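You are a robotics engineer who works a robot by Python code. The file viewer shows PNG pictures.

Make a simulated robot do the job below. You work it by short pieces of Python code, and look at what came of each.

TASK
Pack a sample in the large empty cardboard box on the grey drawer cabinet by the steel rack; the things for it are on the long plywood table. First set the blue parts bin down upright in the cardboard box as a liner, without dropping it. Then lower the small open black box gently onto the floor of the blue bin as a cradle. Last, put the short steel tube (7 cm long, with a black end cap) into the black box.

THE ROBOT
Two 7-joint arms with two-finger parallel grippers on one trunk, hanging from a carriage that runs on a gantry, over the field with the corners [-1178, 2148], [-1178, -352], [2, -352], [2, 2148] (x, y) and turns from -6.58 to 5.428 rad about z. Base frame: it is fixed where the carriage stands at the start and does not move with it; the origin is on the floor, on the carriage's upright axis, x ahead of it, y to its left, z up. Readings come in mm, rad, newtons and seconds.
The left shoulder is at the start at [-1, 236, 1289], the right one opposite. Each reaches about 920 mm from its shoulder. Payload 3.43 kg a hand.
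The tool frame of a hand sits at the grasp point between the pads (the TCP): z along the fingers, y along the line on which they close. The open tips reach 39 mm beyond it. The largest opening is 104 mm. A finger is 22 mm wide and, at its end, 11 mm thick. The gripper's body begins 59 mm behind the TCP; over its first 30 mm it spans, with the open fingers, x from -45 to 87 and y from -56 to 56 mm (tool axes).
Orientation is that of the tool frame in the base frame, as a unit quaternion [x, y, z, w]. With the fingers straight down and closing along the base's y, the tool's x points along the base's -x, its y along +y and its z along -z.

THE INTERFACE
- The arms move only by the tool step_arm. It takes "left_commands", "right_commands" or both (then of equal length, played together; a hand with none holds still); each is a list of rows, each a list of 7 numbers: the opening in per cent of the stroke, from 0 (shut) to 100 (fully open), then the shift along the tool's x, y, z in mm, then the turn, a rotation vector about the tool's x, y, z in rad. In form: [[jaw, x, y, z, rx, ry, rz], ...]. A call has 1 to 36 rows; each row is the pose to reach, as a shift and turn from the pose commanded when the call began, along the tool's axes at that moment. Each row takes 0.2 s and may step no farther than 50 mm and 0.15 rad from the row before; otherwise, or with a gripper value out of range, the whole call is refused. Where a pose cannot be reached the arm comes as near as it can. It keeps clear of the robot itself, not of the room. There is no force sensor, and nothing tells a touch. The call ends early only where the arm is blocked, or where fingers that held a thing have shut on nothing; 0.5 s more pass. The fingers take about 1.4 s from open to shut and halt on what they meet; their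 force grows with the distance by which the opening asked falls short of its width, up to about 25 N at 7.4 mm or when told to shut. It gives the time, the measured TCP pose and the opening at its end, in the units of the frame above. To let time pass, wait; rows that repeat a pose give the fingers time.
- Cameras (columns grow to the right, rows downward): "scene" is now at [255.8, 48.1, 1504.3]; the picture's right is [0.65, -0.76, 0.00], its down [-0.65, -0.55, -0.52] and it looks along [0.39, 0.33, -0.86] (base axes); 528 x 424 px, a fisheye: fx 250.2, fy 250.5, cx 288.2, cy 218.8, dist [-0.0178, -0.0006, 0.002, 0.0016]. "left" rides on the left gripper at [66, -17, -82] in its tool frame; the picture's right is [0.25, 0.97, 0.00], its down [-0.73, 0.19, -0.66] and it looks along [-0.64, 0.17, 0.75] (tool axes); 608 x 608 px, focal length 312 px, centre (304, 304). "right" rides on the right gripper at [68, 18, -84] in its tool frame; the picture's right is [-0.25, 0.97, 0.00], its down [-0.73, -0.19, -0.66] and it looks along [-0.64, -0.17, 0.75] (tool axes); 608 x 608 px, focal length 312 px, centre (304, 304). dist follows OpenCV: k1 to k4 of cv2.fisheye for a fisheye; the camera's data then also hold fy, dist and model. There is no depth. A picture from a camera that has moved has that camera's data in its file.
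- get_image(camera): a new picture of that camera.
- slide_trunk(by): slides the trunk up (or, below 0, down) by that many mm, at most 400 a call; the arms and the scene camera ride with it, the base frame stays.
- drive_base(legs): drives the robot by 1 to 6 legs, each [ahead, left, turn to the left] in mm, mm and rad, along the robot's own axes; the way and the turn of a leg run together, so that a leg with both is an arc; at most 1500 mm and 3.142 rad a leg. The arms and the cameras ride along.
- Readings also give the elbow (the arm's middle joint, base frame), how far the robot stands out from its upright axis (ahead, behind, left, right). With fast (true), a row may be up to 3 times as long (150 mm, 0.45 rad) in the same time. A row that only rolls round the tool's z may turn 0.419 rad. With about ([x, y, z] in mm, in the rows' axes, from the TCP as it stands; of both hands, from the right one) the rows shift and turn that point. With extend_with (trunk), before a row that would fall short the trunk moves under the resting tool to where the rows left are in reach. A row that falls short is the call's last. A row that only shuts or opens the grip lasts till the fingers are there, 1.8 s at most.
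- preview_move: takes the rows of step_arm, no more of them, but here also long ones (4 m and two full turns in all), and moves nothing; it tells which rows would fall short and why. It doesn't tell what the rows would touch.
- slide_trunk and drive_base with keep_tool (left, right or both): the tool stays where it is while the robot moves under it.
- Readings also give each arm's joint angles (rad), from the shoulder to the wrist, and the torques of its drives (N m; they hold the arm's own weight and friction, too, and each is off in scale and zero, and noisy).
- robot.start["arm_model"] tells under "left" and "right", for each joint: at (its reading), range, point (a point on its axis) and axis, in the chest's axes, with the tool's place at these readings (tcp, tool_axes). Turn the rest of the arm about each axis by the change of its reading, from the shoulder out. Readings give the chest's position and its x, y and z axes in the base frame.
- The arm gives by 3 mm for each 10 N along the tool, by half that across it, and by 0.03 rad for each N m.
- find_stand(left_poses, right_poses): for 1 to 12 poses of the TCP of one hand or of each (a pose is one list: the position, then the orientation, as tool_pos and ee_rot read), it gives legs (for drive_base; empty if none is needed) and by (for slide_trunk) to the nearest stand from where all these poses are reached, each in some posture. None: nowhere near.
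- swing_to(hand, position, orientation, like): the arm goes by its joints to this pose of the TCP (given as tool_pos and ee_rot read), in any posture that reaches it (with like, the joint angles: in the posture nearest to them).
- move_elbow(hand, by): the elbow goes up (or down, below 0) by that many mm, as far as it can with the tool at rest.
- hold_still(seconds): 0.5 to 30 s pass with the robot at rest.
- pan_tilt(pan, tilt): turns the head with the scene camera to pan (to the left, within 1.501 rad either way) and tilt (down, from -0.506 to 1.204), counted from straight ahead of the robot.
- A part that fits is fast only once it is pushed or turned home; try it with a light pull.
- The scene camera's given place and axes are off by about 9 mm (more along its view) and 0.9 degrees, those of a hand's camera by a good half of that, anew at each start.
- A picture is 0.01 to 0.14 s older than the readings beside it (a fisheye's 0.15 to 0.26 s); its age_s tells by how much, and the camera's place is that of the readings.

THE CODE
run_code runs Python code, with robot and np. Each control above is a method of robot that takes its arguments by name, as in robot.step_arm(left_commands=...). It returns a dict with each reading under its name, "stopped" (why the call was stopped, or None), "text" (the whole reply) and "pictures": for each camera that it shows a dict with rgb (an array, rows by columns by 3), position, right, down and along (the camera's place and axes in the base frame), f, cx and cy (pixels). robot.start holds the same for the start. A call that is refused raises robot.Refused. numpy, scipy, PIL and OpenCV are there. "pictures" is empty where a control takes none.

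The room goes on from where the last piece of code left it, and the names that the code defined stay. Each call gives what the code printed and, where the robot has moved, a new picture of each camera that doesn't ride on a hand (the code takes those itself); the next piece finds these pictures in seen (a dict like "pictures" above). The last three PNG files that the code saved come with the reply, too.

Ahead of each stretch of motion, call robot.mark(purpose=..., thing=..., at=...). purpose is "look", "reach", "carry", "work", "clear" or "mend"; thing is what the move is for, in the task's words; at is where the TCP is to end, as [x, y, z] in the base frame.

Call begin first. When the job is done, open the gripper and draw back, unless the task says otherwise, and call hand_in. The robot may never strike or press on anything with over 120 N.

Request:
begin()

```text
The code runs in /workdir/runs/start0.
time: 0.0
left_tool_pos: [492.7, 400.5, 1063.3]
left_ee_rot: [0.0, 1.0, 0.0, 0.0]
left_width: 103.9
left_joint angles: [0.323, 0.026, 1.353, 0.681, 1.848, 2.859, 1.525]
left_joint torques: [-1.44, 17.37, 17.13, 10.08, -0.17, 0.05, -0.09]
left_elbow: [161.6, 289.4, 1131.3]
right_tool_pos: [475.8, -43.9, 1109.0]
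right_ee_rot: [-0.001, 1.0, 0.001, 0.001]
right_width: 104.1
right_joint angles: [-0.384, 0.03, 1.628, 0.403, 1.848, 2.859, 2.232]
right_joint torques: [0.08, 17.24, 16.69, 8.26, -0.06, 0.02, -0.09]
right_elbow: [150.4, -172.4, 1181.6]
trunk travel left (down, up): [-303.0, 337.0]
robot x, y, heading: [4.6, 0.4, 0.002]
stands out: [543.0, 94.0, 467.0, 328.0]
chest position: [-1.0, 0.8, 1289.9]
chest axes: [[1.0, 0.0, 0.0], [0.0, 1.0, 0.0], [0.0, 0.0, 1.0]]
head pan, tilt: [0.703, 1.03]
at 0 s; pictures: scene
```

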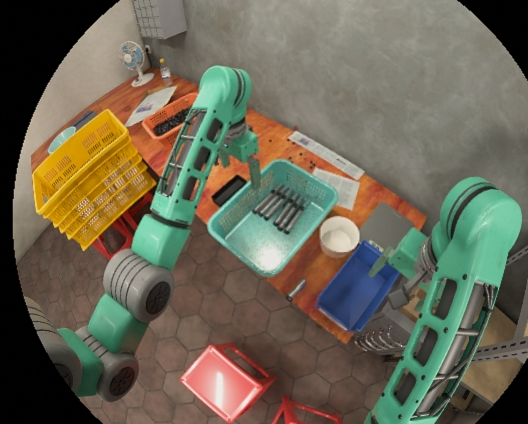

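```python
import numpy as np, cv2, json
from PIL import Image
s=robot.start
for k,v in s.items():
    if k not in('pictures','text'): print(k, v)
def save(p,name,sc=1):
    im=Image.fromarray(p['rgb'])
    if sc!=1: im=im.resize((int(im.width*sc),int(im.height*sc)),Image.LANCZOS)
    im.save(name)
P={}
for c in ['scene','left','right']:
    r=robot.get_image(camera=c)
    p=r['pictures'][c]; P[c]=p
    print(c,{k:v for k,v in p.items() if k!='rgb'})
    save(p,c+'.png',2 if c=='scene' else 1.5)
print([m for m in dir(robot) if not m.startswith('_')])
```

```text
stopped None
time 0.0
left_tool_pos [492.7, 400.5, 1063.3]
left_ee_rot [0.0, 1.0, 0.0, 0.0]
left_width 103.9
left_joint angles [0.323, 0.026, 1.353, 0.681, 1.848, 2.859, 1.525]
left_joint torques [-1.44, 17.37, 17.13, 10.08, -0.17, 0.05, -0.09]
left_elbow [161.6, 289.4, 1131.3]
right_tool_pos [475.8, -43.9, 1109.0]
right_ee_rot [-0.001, 1.0, 0.001, 0.001]
right_width 104.1
right_joint angles [-0.384, 0.03, 1.628, 0.403, 1.848, 2.859, 2.232]
right_joint torques [0.08, 17.24, 16.69, 8.26, -0.06, 0.02, -0.09]
right_elbow [150.4, -172.4, 1181.6]
trunk travel left (down, up) [-303.0, 337.0]
robot x, y, heading [4.6, 0.4, 0.002]
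stands out [543.0, 94.0, 467.0, 328.0]
chest position [-1.0, 0.8, 1289.9]
chest axes [[1.0, 0.0, 0.0], [0.0, 1.0, 0.0], [0.0, 0.0, 1.0]]
head pan, tilt [0.703, 1.03]
arm_model {'left': {'at': [0.32254, 0.02705, 1.35176, 0.6812, 1.84813, 2.85867, 1.52577], 'range': [[-1.8675, 1.8675], [-1.15192, 2.16421], [-0.45379, 1.65806], [0.03491, 2.56563], [-2.86234, 2.86234], [-2.86234, 2.86234], [-3.00197, 3.00197]], 'point': [[0.0, 235.9, 102.8], [0.0, 235.9, 0.0], [4.2, 237.3, -161.6], [161.5, 289.9, -155.6], [279.1, 329.2, -132.1], [493.5, 400.8, -11.8], [493.5, 400.8, -81.8]], 'axis': [[0.0, 0.0, 1.0], [0.3169, -0.9485, 0.0], [0.3169, -0.9485, 0.0], [0.3169, -0.9485, 0.0], [-0.8372, -0.2797, -0.4699], [-0.8651, -0.039, 0.5001], [-0.0001, 0.0, 1.0]], 'slides': [False, False, False, False, False, False, False], 'tcp': [493.5, 400.8, -226.3], 'tool_axes': [[-1.0, 0.0, -0.0001], [0.0, 1.0, 0.0], [0.0001, 0.0, -1.0]]}, 'right': {'at': [-0.38432, 0.02932, 1.62752, 0.40317, 1.84813, 2.85867, 2.23245], 'range': [[-1.8675, 1.8675], [-1.15192, 2.16421], [-0.45379, 1.65806], [0.03491, 2.56563], [-2.86234, 2.86234], [-2.86234, 2.86234], [-3.00197, 3.00197]], 'point': [[0.0, -235.9, 102.8], [0.0, -235.9, 0.0], [4.4, -234.1, -161.6], [150.8, -174.9, -110.3], [265.7, -128.5, -86.8], [475.3, -43.7, 33.6], [475.3, -43.7, -36.4]], 'axis': [[0.0, 0.0, -1.0], [0.3749, -0.9271, 0.0], [0.3749, -0.9271, 0.0], [0.3749, -0.9271, 0.0], [0.8183, 0.3309, 0.47], [0.6833, 0.532, -0.5], [0.0002, 0.0001, -1.0]], 'slides': [False, False, False, False, False, False, False], 'tcp': [475.3, -43.7, -180.9], 'tool_axes': [[-1.0, 0.0, -0.0002], [0.0, 1.0, 0.0001], [0.0002, 0.0001, -1.0]]}}
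scene {'position': array([ 255.8,   48.1, 1504.3]), 'right': array([ 0.6465, -0.7629,  0.    ]), 'down': array([-0.6539, -0.5541, -0.5152]), 'along': array([ 0.393 ,  0.3331, -0.8571]), 'f': 250.2, 'cx': 288.2, 'cy': 218.8, 'fy': 250.5, 'dist': array([-0.0178, -0.0006,  0.002 ,  0.0016]), 'model': 'fisheye', 'age_s': 0.202}
left {'position': array([ 425.9,  384.8, 1144.6]), 'right': array([-2.524e-01,  9.676e-01, -5.000e-04]), 'down': array([0.7285, 0.1904, 0.6581]), 'along': array([ 0.6369,  0.1657, -0.7529]), 'f': 312.1, 'cx': 304.0, 'cy': 304.0, 'age_s': 0.046}
right {'position': array([ 406. ,  -26.7, 1192.8]), 'right': array([ 2.528e-01,  9.675e-01, -7.000e-04]), 'down': array([ 0.7292, -0.1901,  0.6573]), 'along': array([ 0.6358, -0.1667, -0.7537]), 'f': 312.1, 'cx': 304.0, 'cy': 304.0, 'age_s': 0.031}
['Refused', 'start']
at 0 s; pictures: scene.png, left.png, right.png
```

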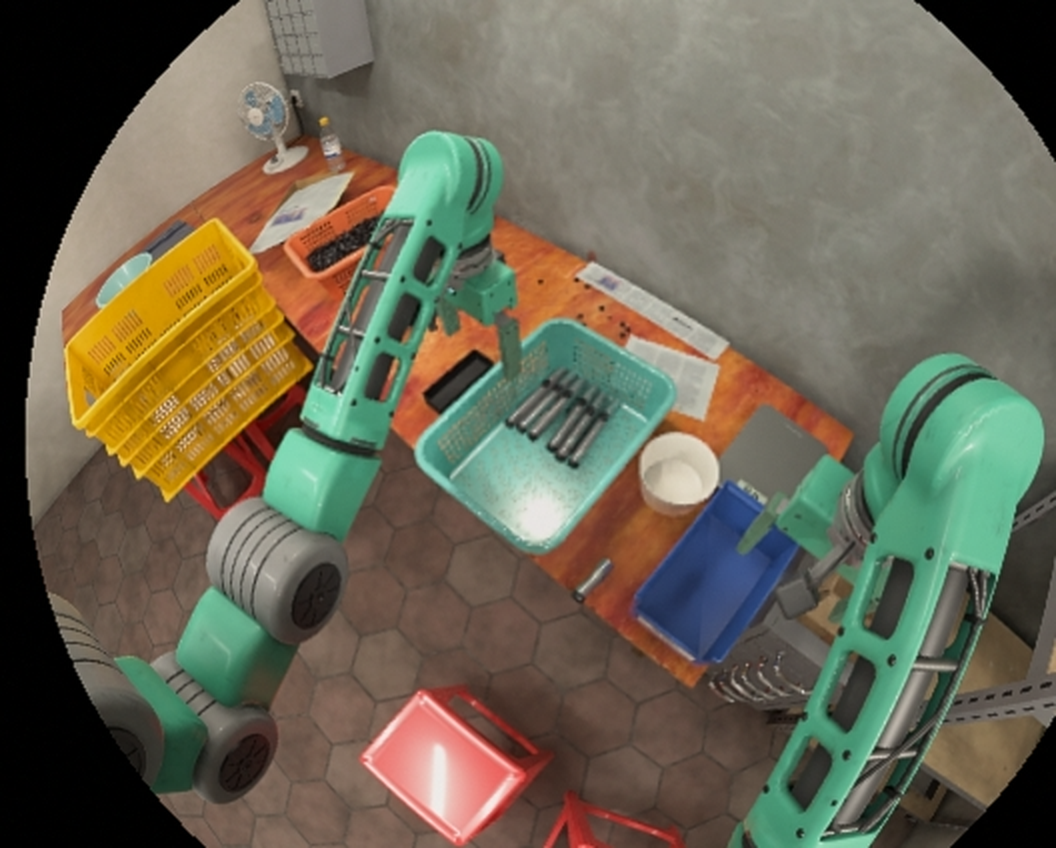

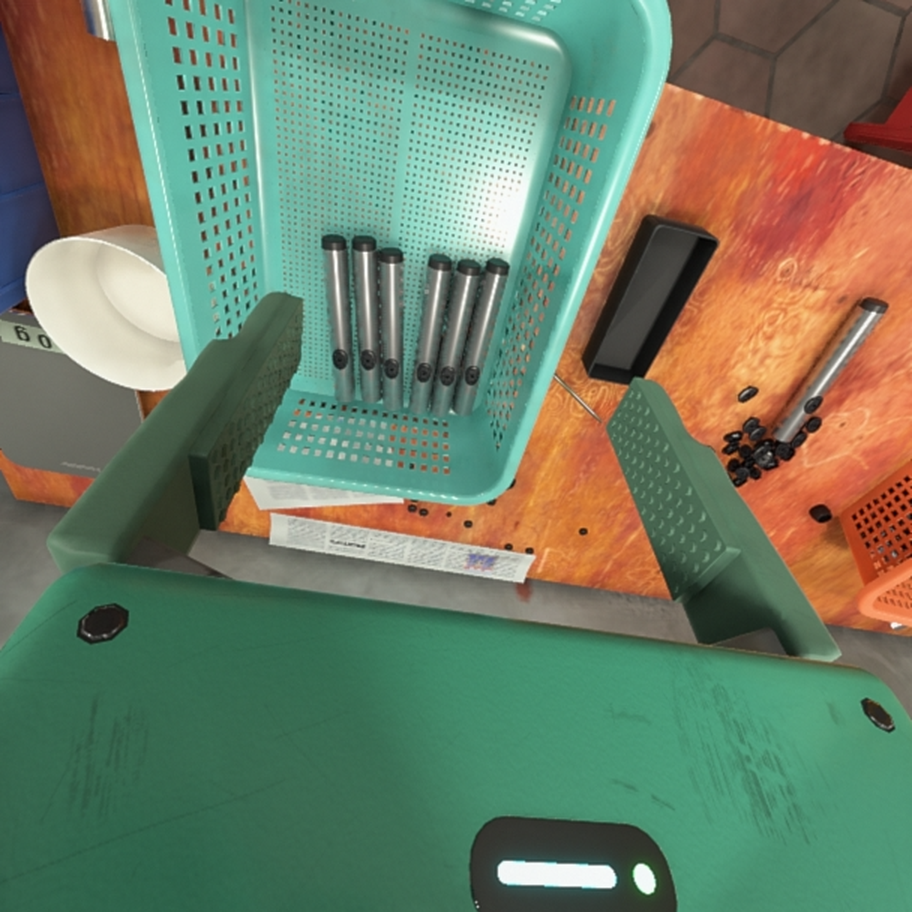

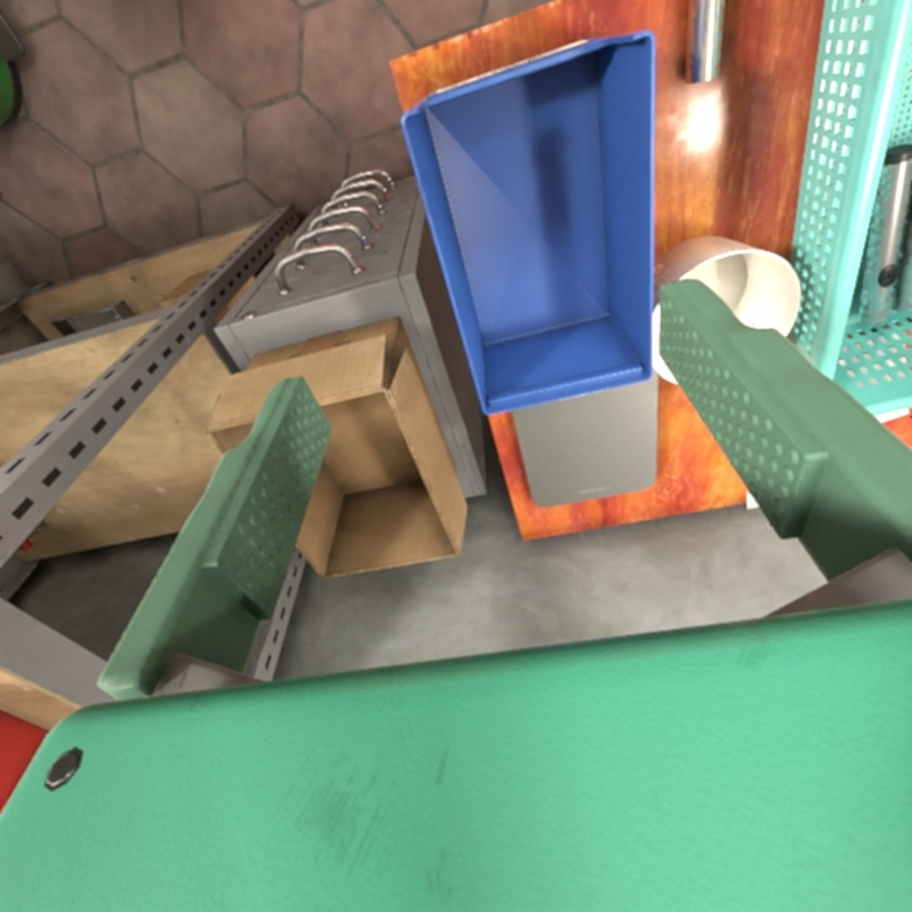

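```python
from scipy.spatial.transform import Rotation as Rot
from scipy.optimize import least_squares
np.set_printoptions(precision=3,suppress=True)
def ray(p,u,v):
    x=(u-p['cx'])/p['f']; y=(v-p['cy'])/p.get('fy',p['f'])
    if p.get('model')=='fisheye':
        td=np.hypot(x,y); k=p['dist']; t=td
        for _ in range(20):
            t=td/(1+k[0]*t**2+k[1]*t**4+k[2]*t**6+k[3]*t**8)
        d=np.array([np.sin(t)*x/max(td,1e-9),np.sin(t)*y/max(td,1e-9),np.cos(t)])
    else:
        d=np.array([x,y,1.]); d/=np.linalg.norm(d)
    w=d[0]*np.array(p['right'])+d[1]*np.array(p['down'])+d[2]*np.array(p['along'])
    return np.array(p['position'],float),w/np.linalg.norm(w)
def proj(p,X):
    X=np.array(X,float)-np.array(p['position'])
    c=np.array([X@p['right'],X@p['down'],X@p['along']])
    if p.get('model')=='fisheye':
        r=np.hypot(c[0],c[1]); t=np.arctan2(r,c[2]); k=p['dist']
        td=t*(1+k[0]*t**2+k[1]*t**4+k[2]*t**6+k[3]*t**8)
        return np.array([p['cx']+p['f']*td*c[0]/r,p['cy']+p['fy']*td*c[1]/r])
    return np.array([p['cx']+p['f']*c[0]/c[2],p['cy']+p['f']*c[1]/c[2]])
def onz(p,u,v,z):
    o,d=ray(p,u,v); return o+d*(z-o[2])/d[2]
def tri(*obs):
    A=np.zeros((3,3));b=np.zeros(3);R=[]
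    for p,u,v in obs:
        o,d=ray(p,u,v);M=np.eye(3)-np.outer(d,d);A+=M;b+=M@o;R.append((o,M))
    X=np.linalg.solve(A,b)
    return X,[round(float(np.linalg.norm(M@(X-o))),1) for o,M in R]
def crop(p,box,name,sc=4,grid=20,pts=None,gamma=1):
    x0,y0,x1,y1=box
    a=p['rgb'][y0:y1,x0:x1]
    if gamma!=1: a=(255*(a/255.)**gamma).astype(np.uint8)
    a=cv2.resize(a,None,fx=sc,fy=sc,interpolation=cv2.INTER_CUBIC).copy()
    for x in range((x0//grid+1)*grid,x1,grid):
        X=int((x-x0+.5)*sc); cv2.line(a,(X,0),(X,10),(255,255,0),1); cv2.putText(a,str(x),(X-12,22),0,.4,(255,255,0),1)
        for y in range((y0//grid+1)*grid,y1,grid):
            Y=int((y-y0+.5)*sc); cv2.circle(a,(X,Y),1,(255,255,0),-1)
    for y in range((y0//grid+1)*grid,y1,grid):
        Y=int((y-y0+.5)*sc); cv2.line(a,(0,Y),(10,Y),(255,255,0),1); cv2.putText(a,str(y),(12,Y+4),0,.4,(255,255,0),1)
    if pts is not None:
        for poly in pts:
            q=[proj(p,X) for X in poly]
            q=[(int(round((u-x0+.5)*sc)),int(round((v-y0+.5)*sc))) for u,v in q]
            if len(q)==1: cv2.circle(a,q[0],4,(255,0,255),1)
            for i in range(len(q)-1): cv2.line(a,q[i],q[i+1],(255,0,255),1)
    Image.fromarray(a).save(name)
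P0=dict(P)
crop(P0['scene'],(270,190,440,360),'a.png',6)
crop(P0['right'],(250,0,500,300),'b.png',4)
crop(P0['right'],(120,100,340,400),'c.png',4)
```

```text
at 0 s; pictures: a.png, b.png, c.png
```

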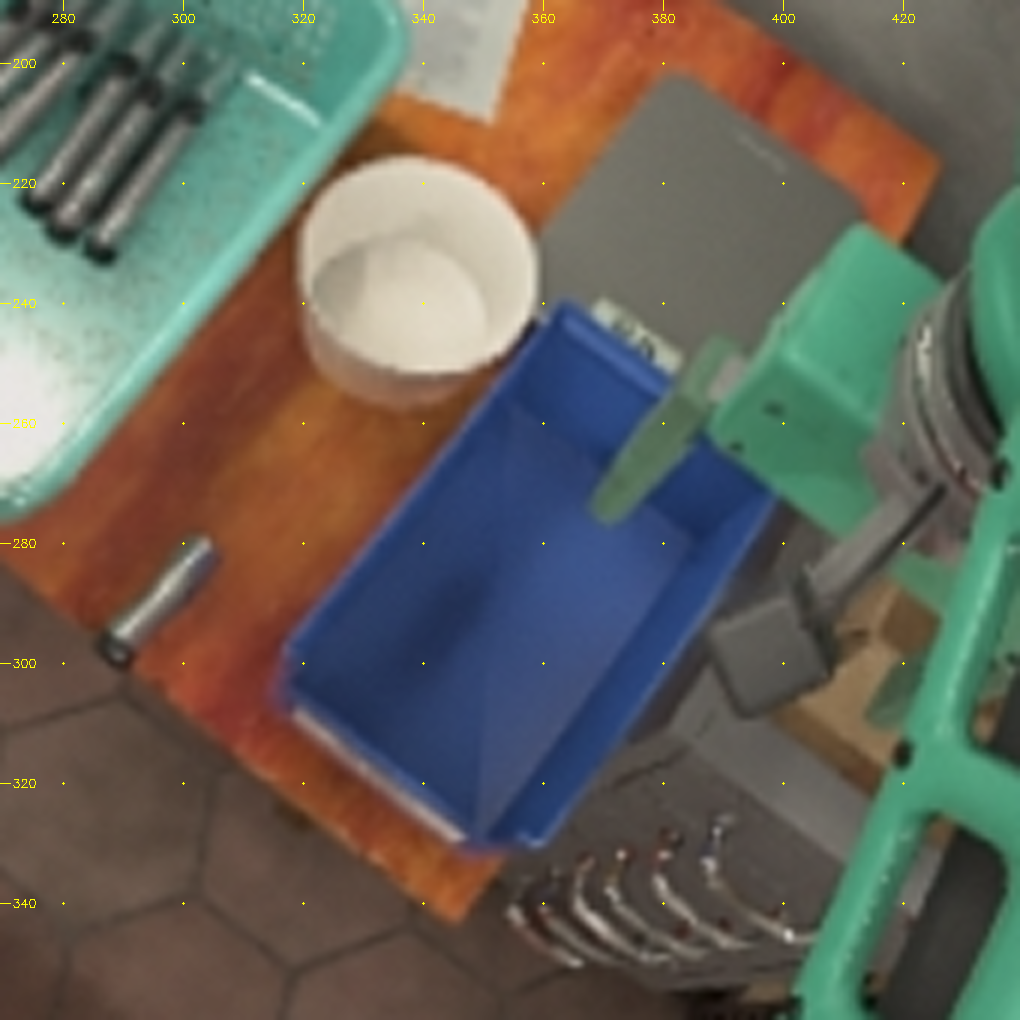

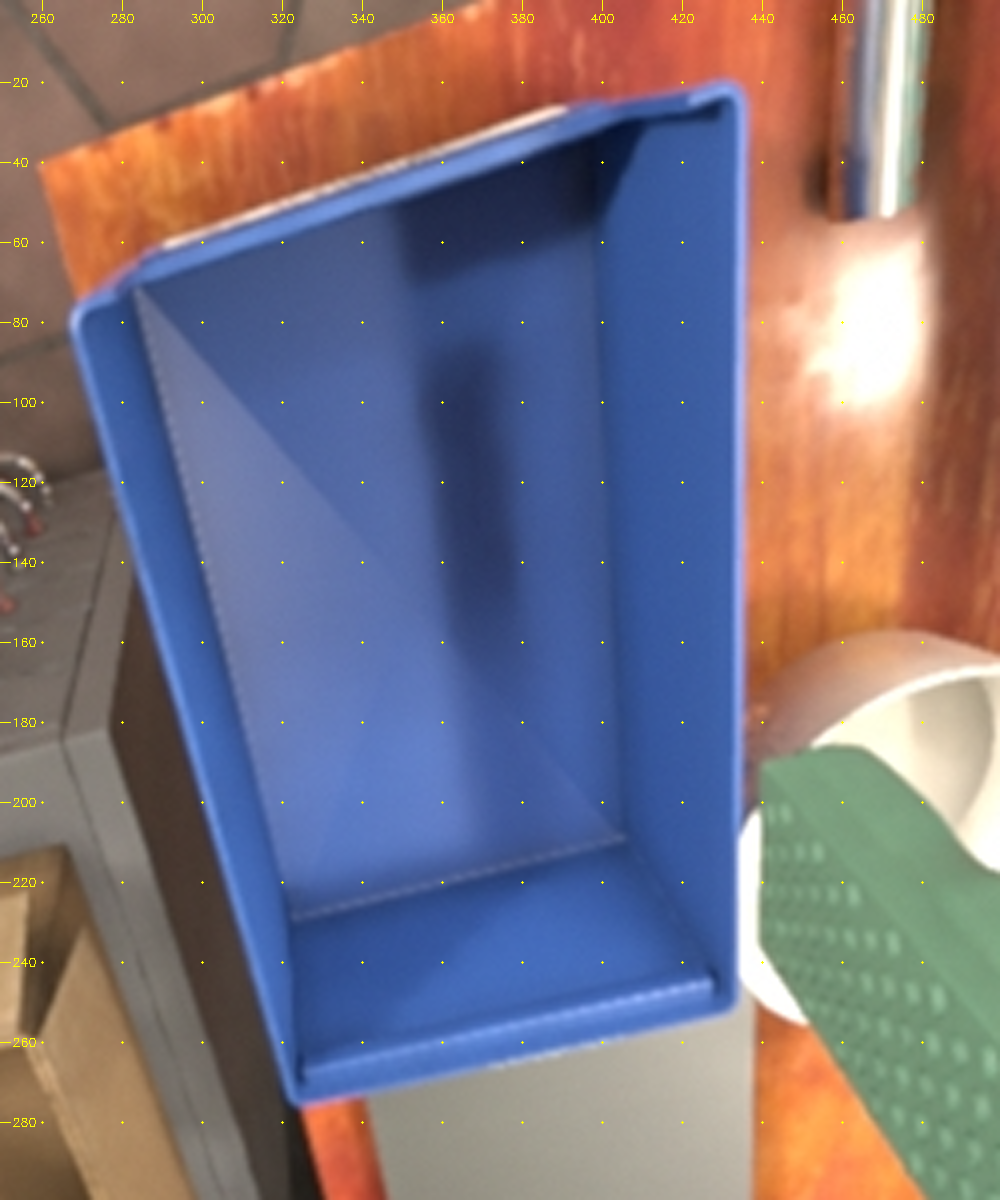

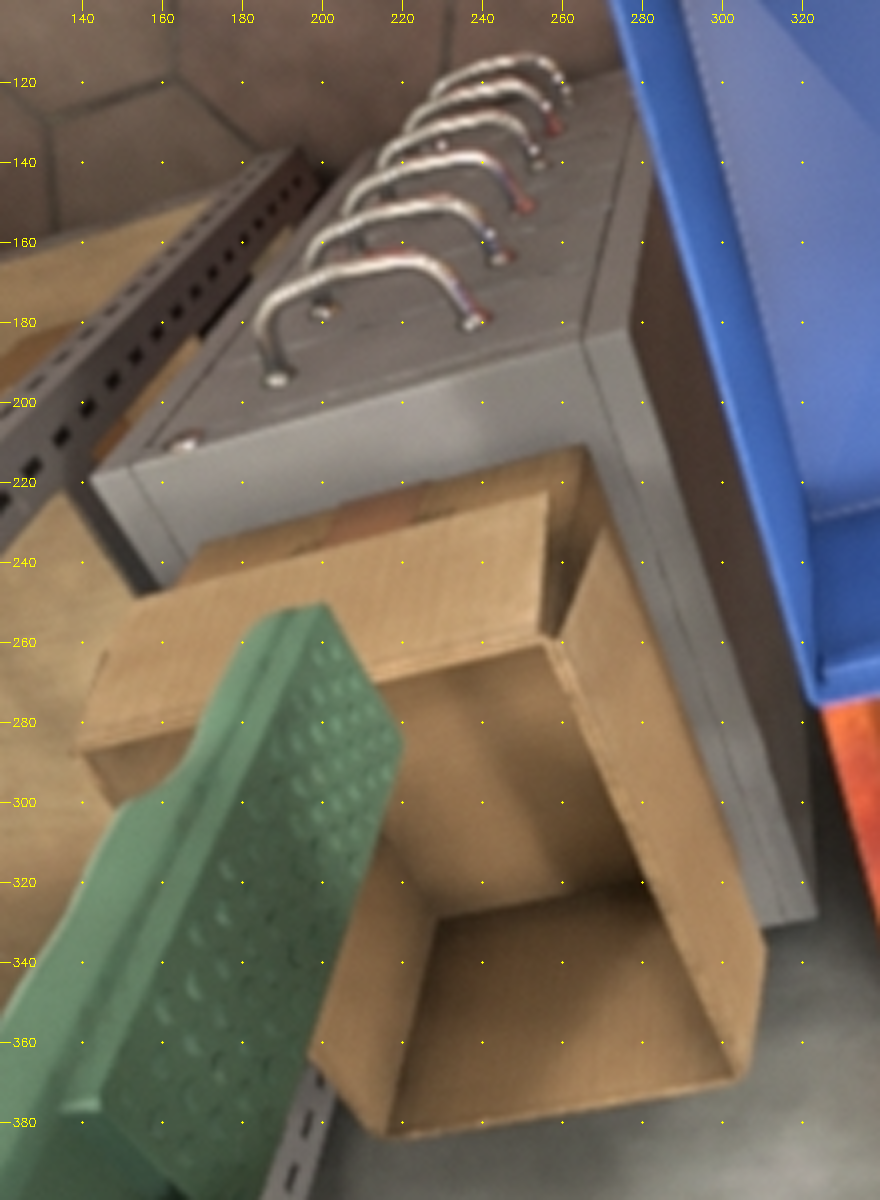

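```python
S0=P0['scene'];R0=P0['right'];L0=P0['left']
print('table FR',tri((S0,346,342.5),(R0,259.5,40.5)))
print('table BR',tri((S0,426,217),(R0,349,360)))
print('bin rim BL',tri((S0,363,239.5),(R0,433,251)))
print('bin rim FR',tri((S0,359.5,330),(R0,267.5,77.5)))
print('bin rim FL',tri((S0,317,298),(R0,434,21)))
print('bin floor BR',tri((S0,385,280),(R0,322,229)))
print('bin floor BL',tri((S0,355,257),(R0,406,208.5)))
print('tube end',tri((S0,303.5,280.5),(R0,470,53)))
print('cab FL',tri((S0,381,311),(R0,276.5,181)))
robot.mark(purpose='look',thing='cardboard box',at=[476,-44,1109])
r=robot.pan_tilt(pan=-0.6,tilt=0.85)
print(r['text'])
S1=robot.get_image(camera='scene')['pictures']['scene'];save(S1,'a.png',2.2)
print({k:v for k,v in S1.items() if k!='rgb'})
```

```text
table FR (array([400.436, -80.615, 668.683]), [3.9, 3.9])
table BR (array([950.174, -68.436, 762.033]), [0.2, 0.2])
bin rim BL (array([658.408,  84.012, 833.922]), [2.8, 2.8])
bin rim FR (array([431.65 , -70.66 , 792.066]), [2.3, 2.3])
bin rim FL (array([428.163,  88.217, 812.173]), [0.5, 0.5])
bin floor BR (array([652.395, -59.414, 710.994]), [4.5, 4.5])
bin floor BL (array([652.223,  77.38 , 714.135]), [1.8, 1.8])
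tube end (array([477.155, 168.153, 692.923]), [0.5, 0.5])
cab FL (array([ 659.598, -164.615,  405.105]), [0.2, 0.2])
time: 1.9
left_tool_pos: [492.7, 400.5, 1063.3]
left_ee_rot: [0.0, 1.0, 0.0, 0.0]
left_width: 103.9
left_joint angles: [0.323, 0.026, 1.353, 0.681, 1.848, 2.859, 1.525]
left_joint torques: [-1.64, 17.15, 17.7, 9.82, -0.15, 0.11, -0.1]
left_elbow: [161.6, 289.4, 1131.3]
right_tool_pos: [475.8, -43.9, 1109.1]
right_ee_rot: [-0.001, 1.0, 0.001, 0.001]
right_width: 104.1
right_joint angles: [-0.384, 0.03, 1.628, 0.403, 1.848, 2.859, 2.232]
right_joint torques: [0.36, 17.81, 17.57, 8.48, -0.06, 0.14, 0.03]
right_elbow: [150.4, -172.4, 1181.6]
trunk travel left (down, up): [-303.0, 337.0]
robot x, y, heading: [4.6, 0.4, 0.002]
stands out: [543.0, 94.0, 467.0, 328.0]
chest position: [-1.0, 0.8, 1289.9]
chest axes: [[1.0, 0.0, 0.0], [0.0, 1.0, 0.0], [0.0, 0.0, 1.0]]
head pan, tilt: [-0.599, 0.848]
{'position': array([ 270.6,  -48.8, 1518.9]), 'right': array([-0.564, -0.826,  0.   ]), 'down': array([-0.62 ,  0.423, -0.661]), 'along': array([ 0.546, -0.372, -0.75 ]), 'f': 250.2, 'cx': 288.2, 'cy': 218.8, 'fy': 250.5, 'dist': array([-0.018, -0.001,  0.002,  0.002]), 'model': 'fisheye', 'age_s': 0.208}
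at 2 s; pictures: scene, a.png
```

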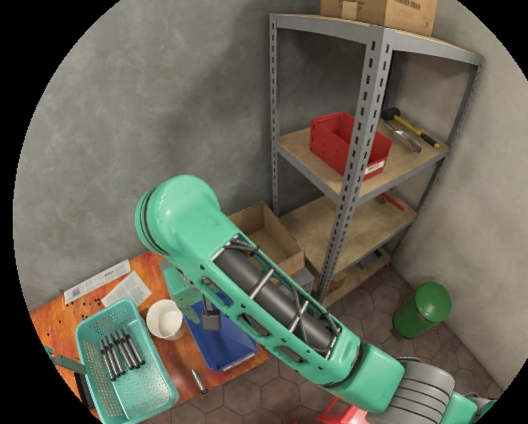

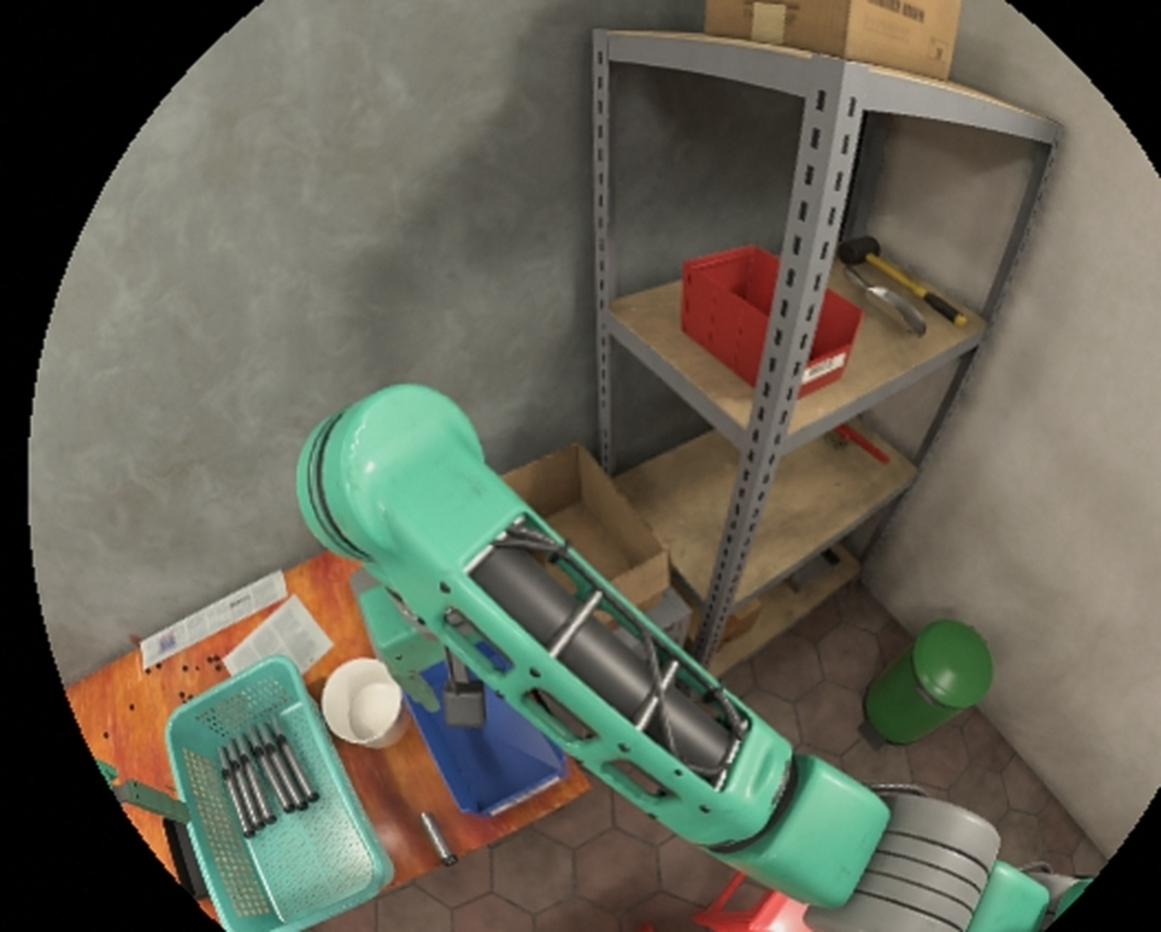

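```python
crop(S1,(200,180,360,330),'a.png',6)
crop(S1,(60,240,290,424),'b.png',5)
crop(L0,(330,30,608,340),'c.png',3)
```

```text
at 2 s; pictures: a.png, b.png, c.png
```

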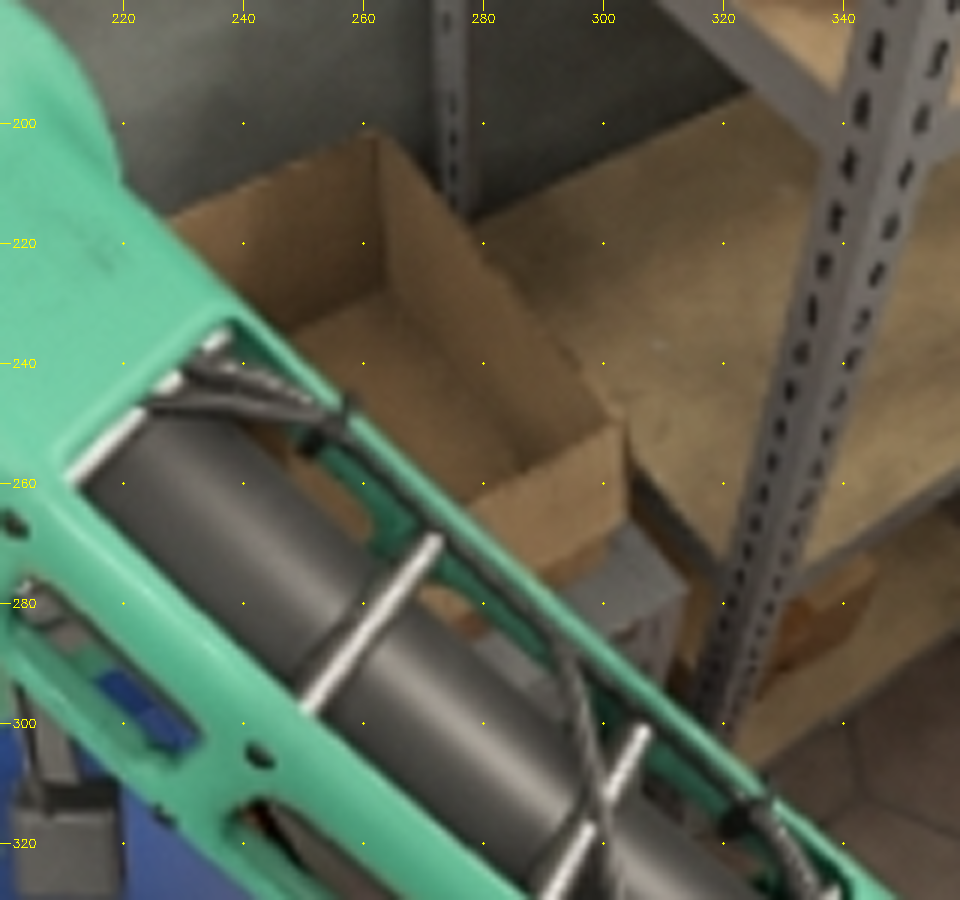

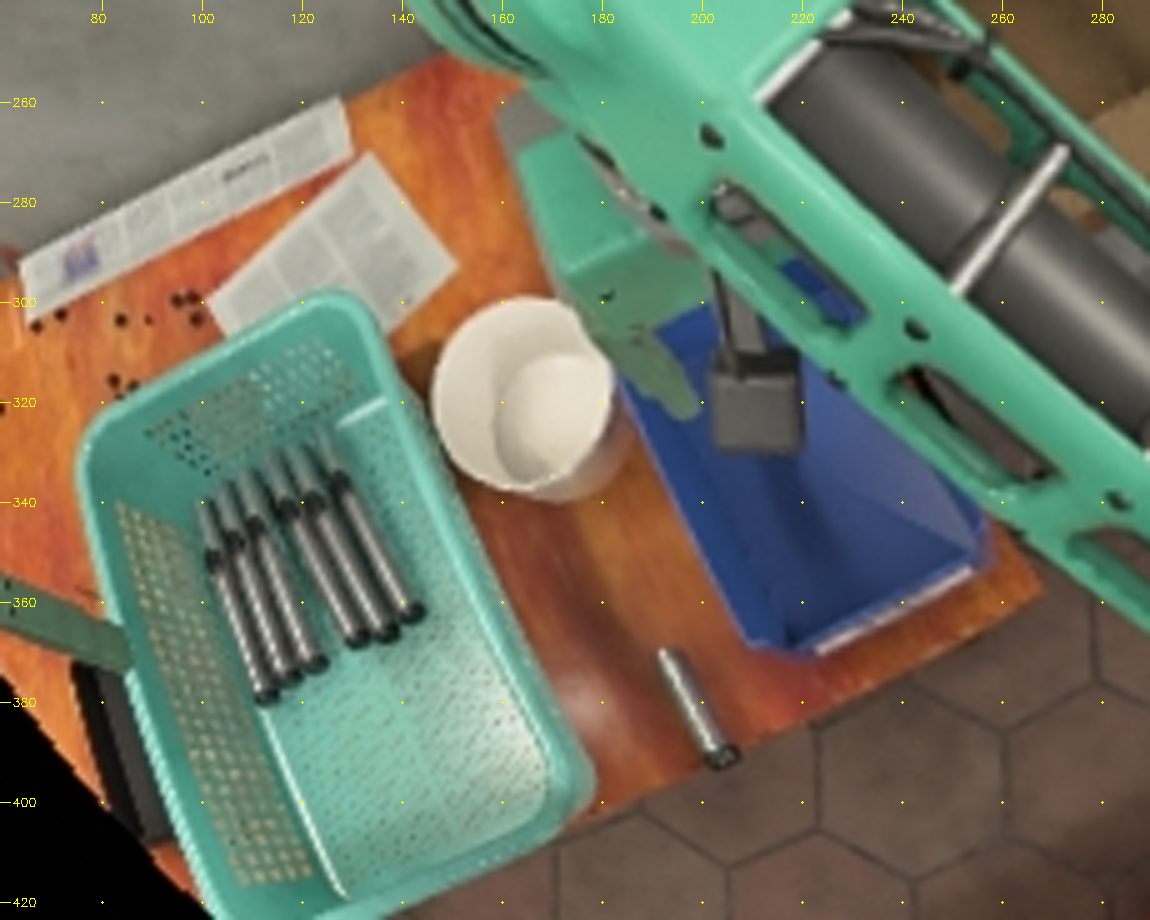

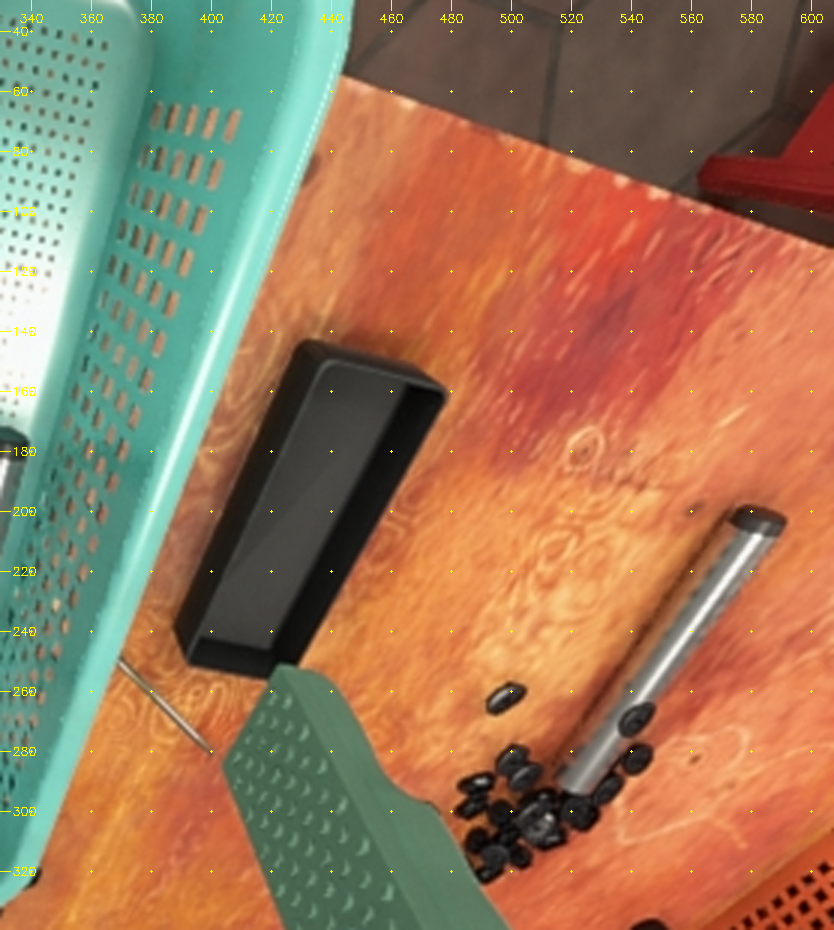

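```python
crop(S0,(190,120,380,290),'a.png',6)
crop(L0,(0,0,360,400),'b.png',3)
```

```text
at 2 s; pictures: a.png, b.png
```

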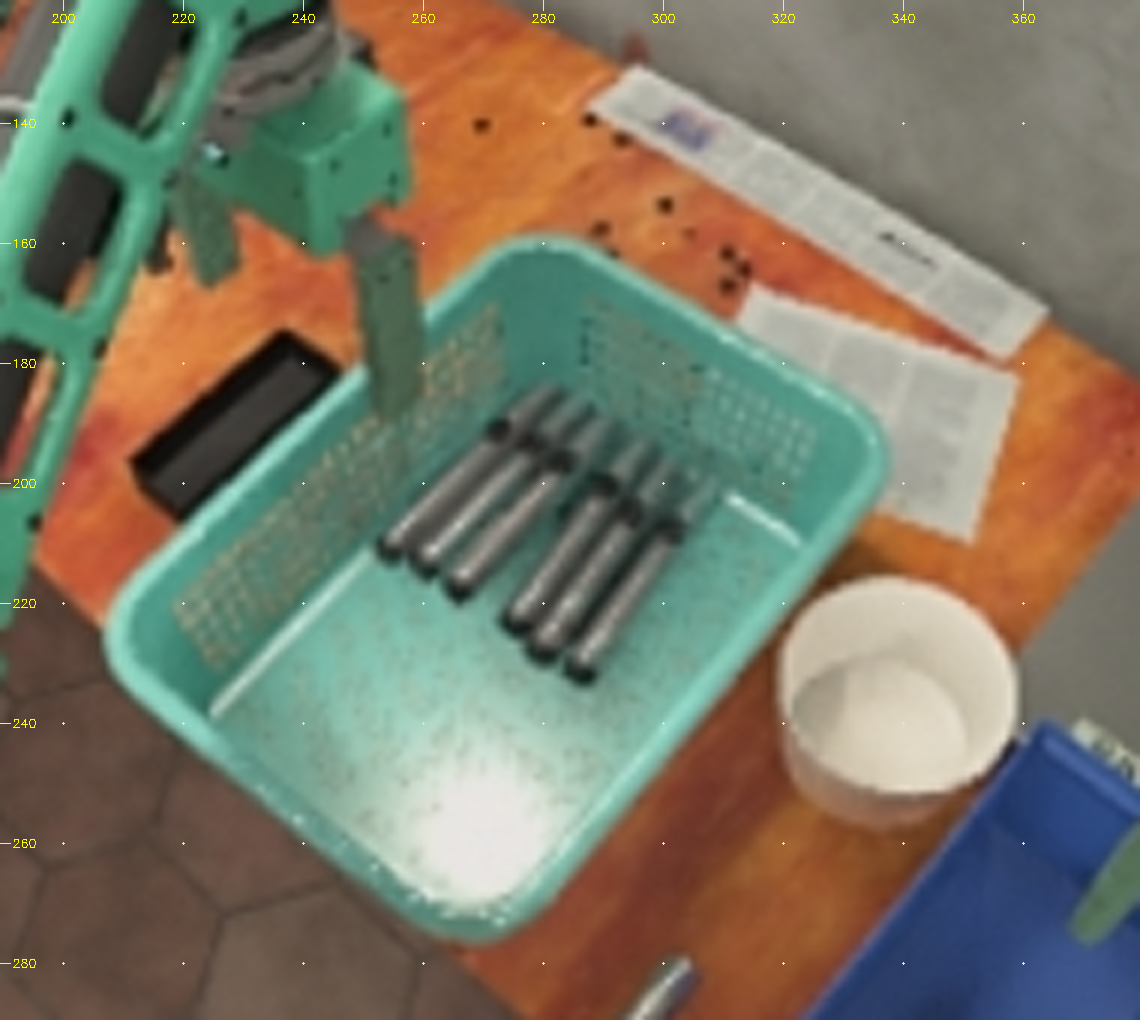

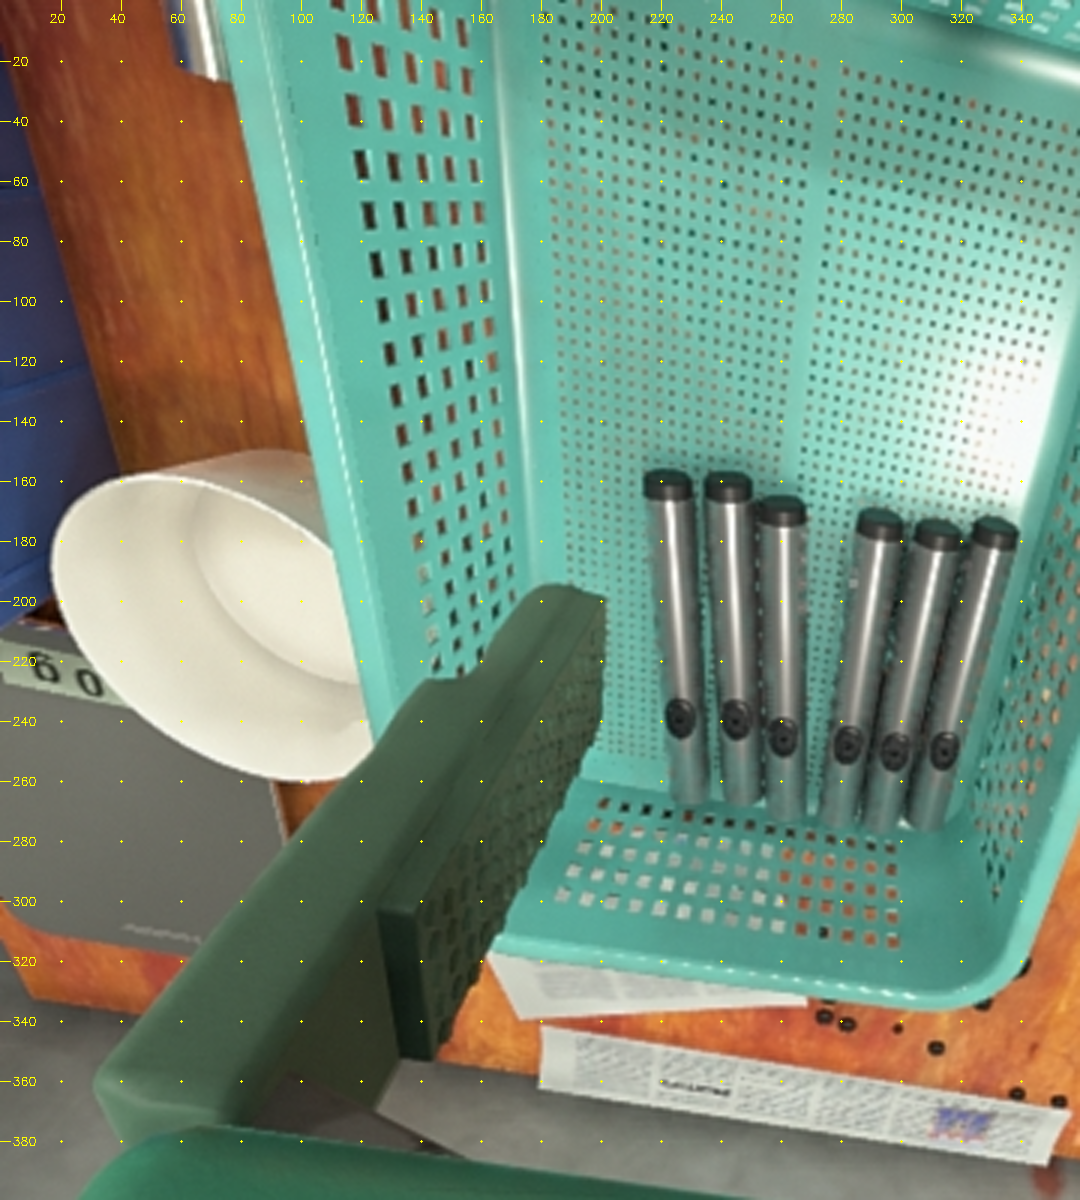

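```python
crop(R0,(440,60,608,360),'a.png',4)
crop(R0,(300,240,540,400),'b.png',4)
crop(R0,(0,100,260,500),'c.png',3)
```

```text
at 2 s; pictures: a.png, b.png, c.png
```

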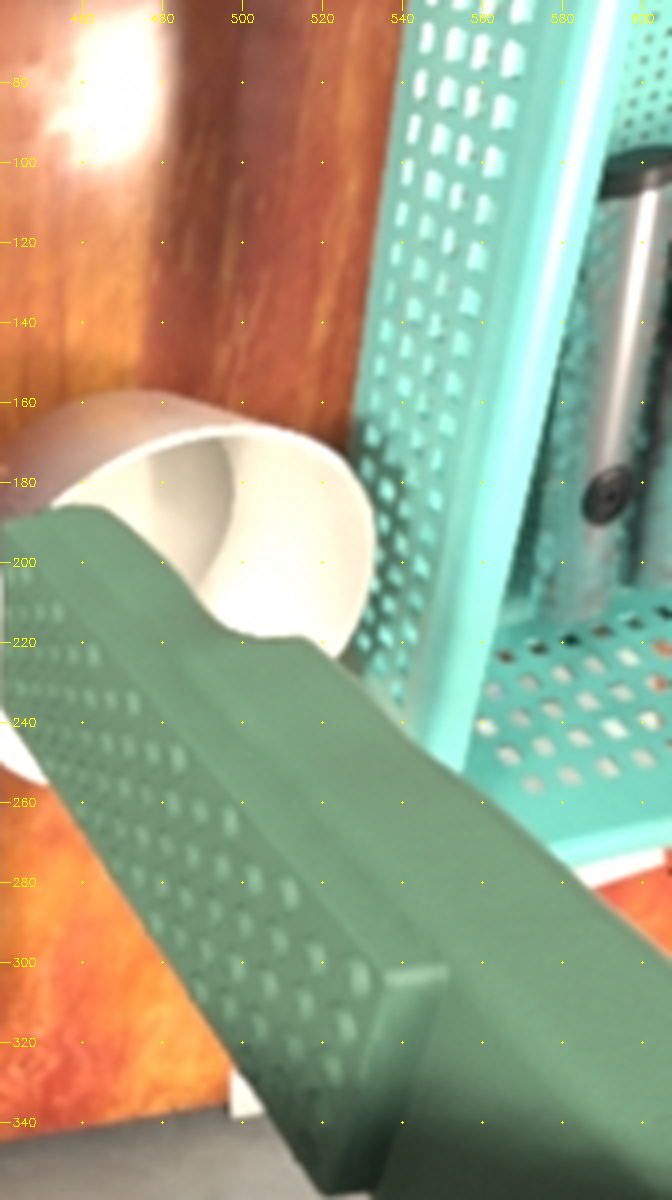

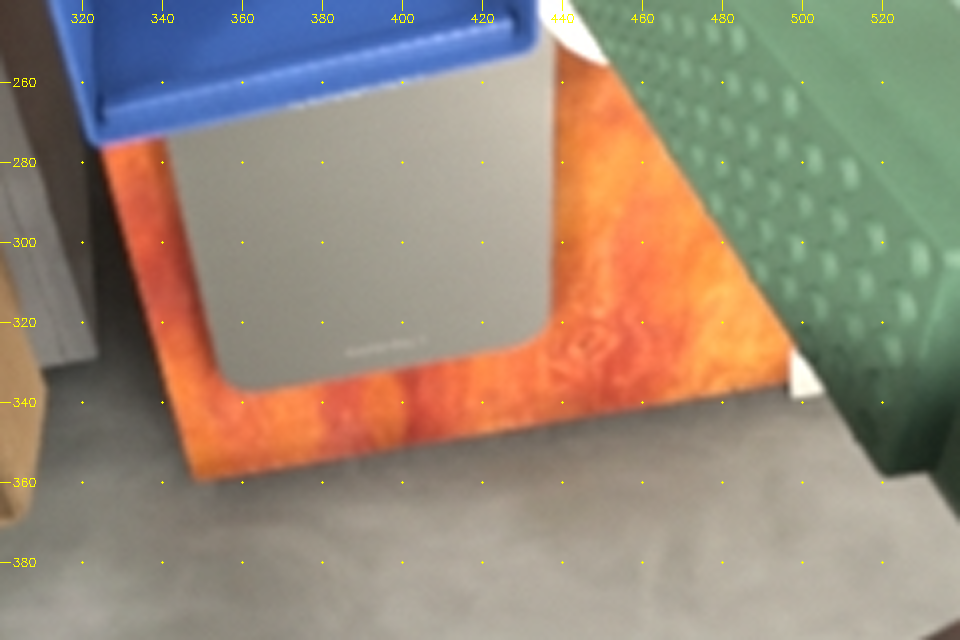

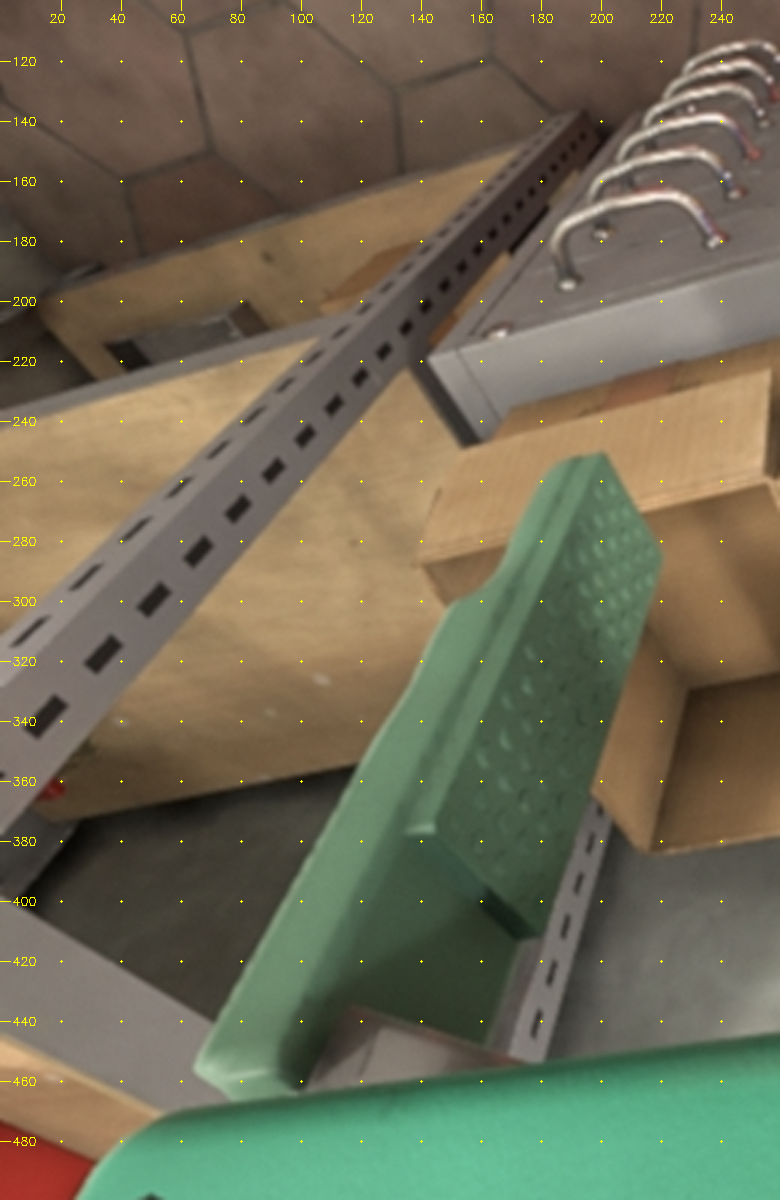

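```python
PIC={'S0':(S0,'scene'),'S1':(S1,'scene'),'R0':(R0,'right'),'L0':(L0,'left')}
OBS={
'tBR':dict(S0=(426,217),R0=(348,360),L0=(10.5,332)),
'tFR':dict(S0=(346,342.5),R0=(259.5,40.5),S1=(268.3,358)),
'p1':dict(S0=(364,171),S1=(127,258.5),L0=(179.5,362.5),R0=(497,339)),
'p2':dict(S0=(357,179),S1=(130.5,270),L0=(181,341.5)),
'p3':dict(S0=(295,130.5),S1=(63.5,291.5),L0=(349,388)),
'p4':dict(S0=(287.5,137),S1=(65.5,303.5),L0=(355,370)),
'p5':dict(S0=(359,182.5),S1=(133,270),L0=(173,339.5)),
'd1':dict(S0=(300.5,153.5),S1=(84,303.5),L0=(311.5,349)),
'd2':dict(S0=(269.7,140.3),L0=(389,354.3)),
'k1':dict(S0=(301.3,207.7),S1=(127.7,335.7),L0=(226,239),R0=(591,183)),
'tubeEnd':dict(S0=(303.5,280.5),R0=(470,53),S1=(193.5,370.5),L0=(70,24)),
'binBL':dict(S0=(363,239.5),R0=(434,252)),
'binFR':dict(S0=(359.5,330),R0=(267.5,77.5)),
'binFL':dict(S0=(317,298),R0=(435,21),S1=(209.5,368)),
'binfBR':dict(S0=(385,280),R0=(322,229)),
'binfBL':dict(S0=(355,257),R0=(406,208.5)),
'cabFL':dict(S0=(381,311),R0=(276.5,181)),
'cabFR':dict(S1=(314,277),R0=(142,219)),
'boxBR':dict(S1=(262.5,201.5),R0=(215.5,384)),
'boxFR':dict(S1=(303,250),R0=(139.5,287.5)),
'boxfBR':dict(S1=(264,227.5),R0=(229,329)),
'spot':dict(S1=(309.3,236.7),R0=(106.5,326)),
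}
ZG={'table':['tBR','tFR','p1','p2','p3','p4','p5'],'rim':['binBL','binFR','binFL'],'cab':['cabFL','cabFR'],'boxrim':['boxBR','boxFR']}
def corr(p,e):
    q=dict(p); A=np.array([p['right'],p['down'],p['along']]).T
    q['position']=np.array(p['position'])+A@e[:3]
    B=A@Rot.from_rotvec(e[3:]).as_matrix()
    q['right'],q['down'],q['along']=B.T
    return q
CAMS=['scene','left','right']
def BA(verbose=True):
    names=[n for n in OBS if len(OBS[n])>=2]
    X0=[tri(*[(PIC[k][0],*uv) for k,uv in OBS[n].items()])[0] for n in names]
    x0=np.r_[np.zeros(18),np.ravel(X0)]
    sig=np.r_[[5,5,8,.009,.009,.009],[3,3,4,.005,.005,.005]*2]
    def f(x):
        E={c:x[6*i:6*i+6] for i,c in enumerate(CAMS)}
        Q={k:corr(p,E[c]) for k,(p,c) in PIC.items()}
        X=dict(zip(names,x[18:].reshape(-1,3)))
        r=list(x[:18]/sig)
        for n in names:
            for k,uv in OBS[n].items(): r+=list((proj(Q[k],X[n])-uv)/0.7)
        for g in ZG.values():
            z=np.array([X[n][2] for n in g if n in X]); r+=list((z-z.mean())/1.0)
        return np.array(r)
    s=least_squares(f,x0,loss='soft_l1',f_scale=2,x_scale=np.r_[sig,np.ones(len(x0)-18)*3])
    x=s.x;E={c:x[6*i:6*i+6] for i,c in enumerate(CAMS)}
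    X=dict(zip(names,x[18:].reshape(-1,3)))
    cov=np.linalg.inv(s.jac.T@s.jac);sd=np.sqrt(np.diag(cov))[18:].reshape(-1,3)
    if verbose:
        for c in E: print(c,E[c][:3],np.degrees(E[c][3:]))
        for i,n in enumerate(names):
            print(n,X[n].round(1),sd[i].round(1),{k:round(float(np.linalg.norm(proj(corr(PIC[k][0],E[PIC[k][1]]),X[n])-uv)),1) for k,uv in OBS[n].items()})
    return E,X
E,X=BA()
def C(k): return corr(PIC[k][0],E[PIC[k][1]])
```

```text
scene [ 2.18   0.691 -0.759] [-0.331  0.336 -1.42 ]
left [ 3.499 -0.651 -6.379] [ 0.029 -0.055 -0.015]
right [-4.304 -0.814  2.128] [-0.186 -0.18   0.278]
tBR [1023.7  -81.8  704.1] [8.7 3.8 7. ] {'S0': 0.5, 'R0': 0.9, 'L0': 0.6}
tFR [401.2 -84.4 704.8] [2.1 1.8 7. ] {'S0': 1.0, 'R0': 0.2, 'S1': 0.6}
p1 [1034.7  258.4  705.3] [9.  3.8 7. ] {'S0': 0.6, 'S1': 0.5, 'L0': 1.1, 'R0': 0.4}
p2 [966.  258.6 704.4] [8.4 3.6 7. ] {'S0': 0.6, 'S1': 0.6, 'L0': 0.6}
p3 [1033.5  660.6  704.7] [10.1  7.6  7. ] {'S0': 0.8, 'S1': 0.6, 'L0': 0.2}
p4 [963.5 650.2 704.7] [9.1 7.3 7. ] {'S0': 0.7, 'S1': 0.4, 'L0': 0.3}
p5 [960.7 243.2 704.8] [8.3 3.5 7. ] {'S0': 0.4, 'S1': 0.2, 'L0': 0.2}
d1 [917.7 532.7 704.1] [10.8  6.5  9.9] {'S0': 0.3, 'S1': 0.2, 'L0': 0.1}
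d2 [888.8 700.5 706.4] [18.1 14.1 17.4] {'S0': 0.1, 'L0': 0.0}
k1 [678.  332.2 730.2] [4.7 3.4 6. ] {'S0': 0.5, 'S1': 0.8, 'L0': 0.2, 'R0': 0.6}
tubeEnd [475.6 152.5 718.9] [2.8 2.1 5.8] {'S0': 0.5, 'R0': 0.4, 'S1': 0.7, 'L0': 0.0}
binBL [660.7  77.2 838.3] [5.8 2.5 7.3] {'S0': 0.6, 'R0': 0.2}
binFR [428.7 -71.9 838.3] [2.3 1.9 7.3] {'S0': 0.2, 'R0': 0.1}
binFL [428.5  76.3 838.3] [2.4 2.1 7.2] {'S0': 0.8, 'R0': 0.1, 'S1': 0.6}
binfBR [658.7 -67.1 709.1] [22.8  4.5 43.2] {'S0': 0.2, 'R0': 0.1}
binfBL [649.1  68.6 726.8] [ 9.2  3.6 16.7] {'S0': 0.5, 'R0': 0.2}
cabFL [ 593.  -133.6  614.7] [ 6.4  3.3 16.2] {'S0': 1.0, 'R0': 0.4}
cabFR [ 595.  -414.2  614.7] [ 6.4  9.4 16.2] {'S1': 0.4, 'R0': 0.2}
boxBR [ 934.7 -379.6  779.8] [11.3  7.   9.5] {'S1': 0.1, 'R0': 0.0}
boxFR [ 647.2 -380.7  779.8] [6.1 6.6 9.5] {'S1': 0.3, 'R0': 0.2}
boxfBR [ 929.  -375.8  614.2] [17.4 10.6 20. ] {'S1': 0.4, 'R0': 0.2}
spot [ 638.1 -384.8  876.7] [ 9.  12.3 12. ] {'S1': 3.0, 'R0': 0.8}
at 2 s; pictures: none, as the robot has not moved
```

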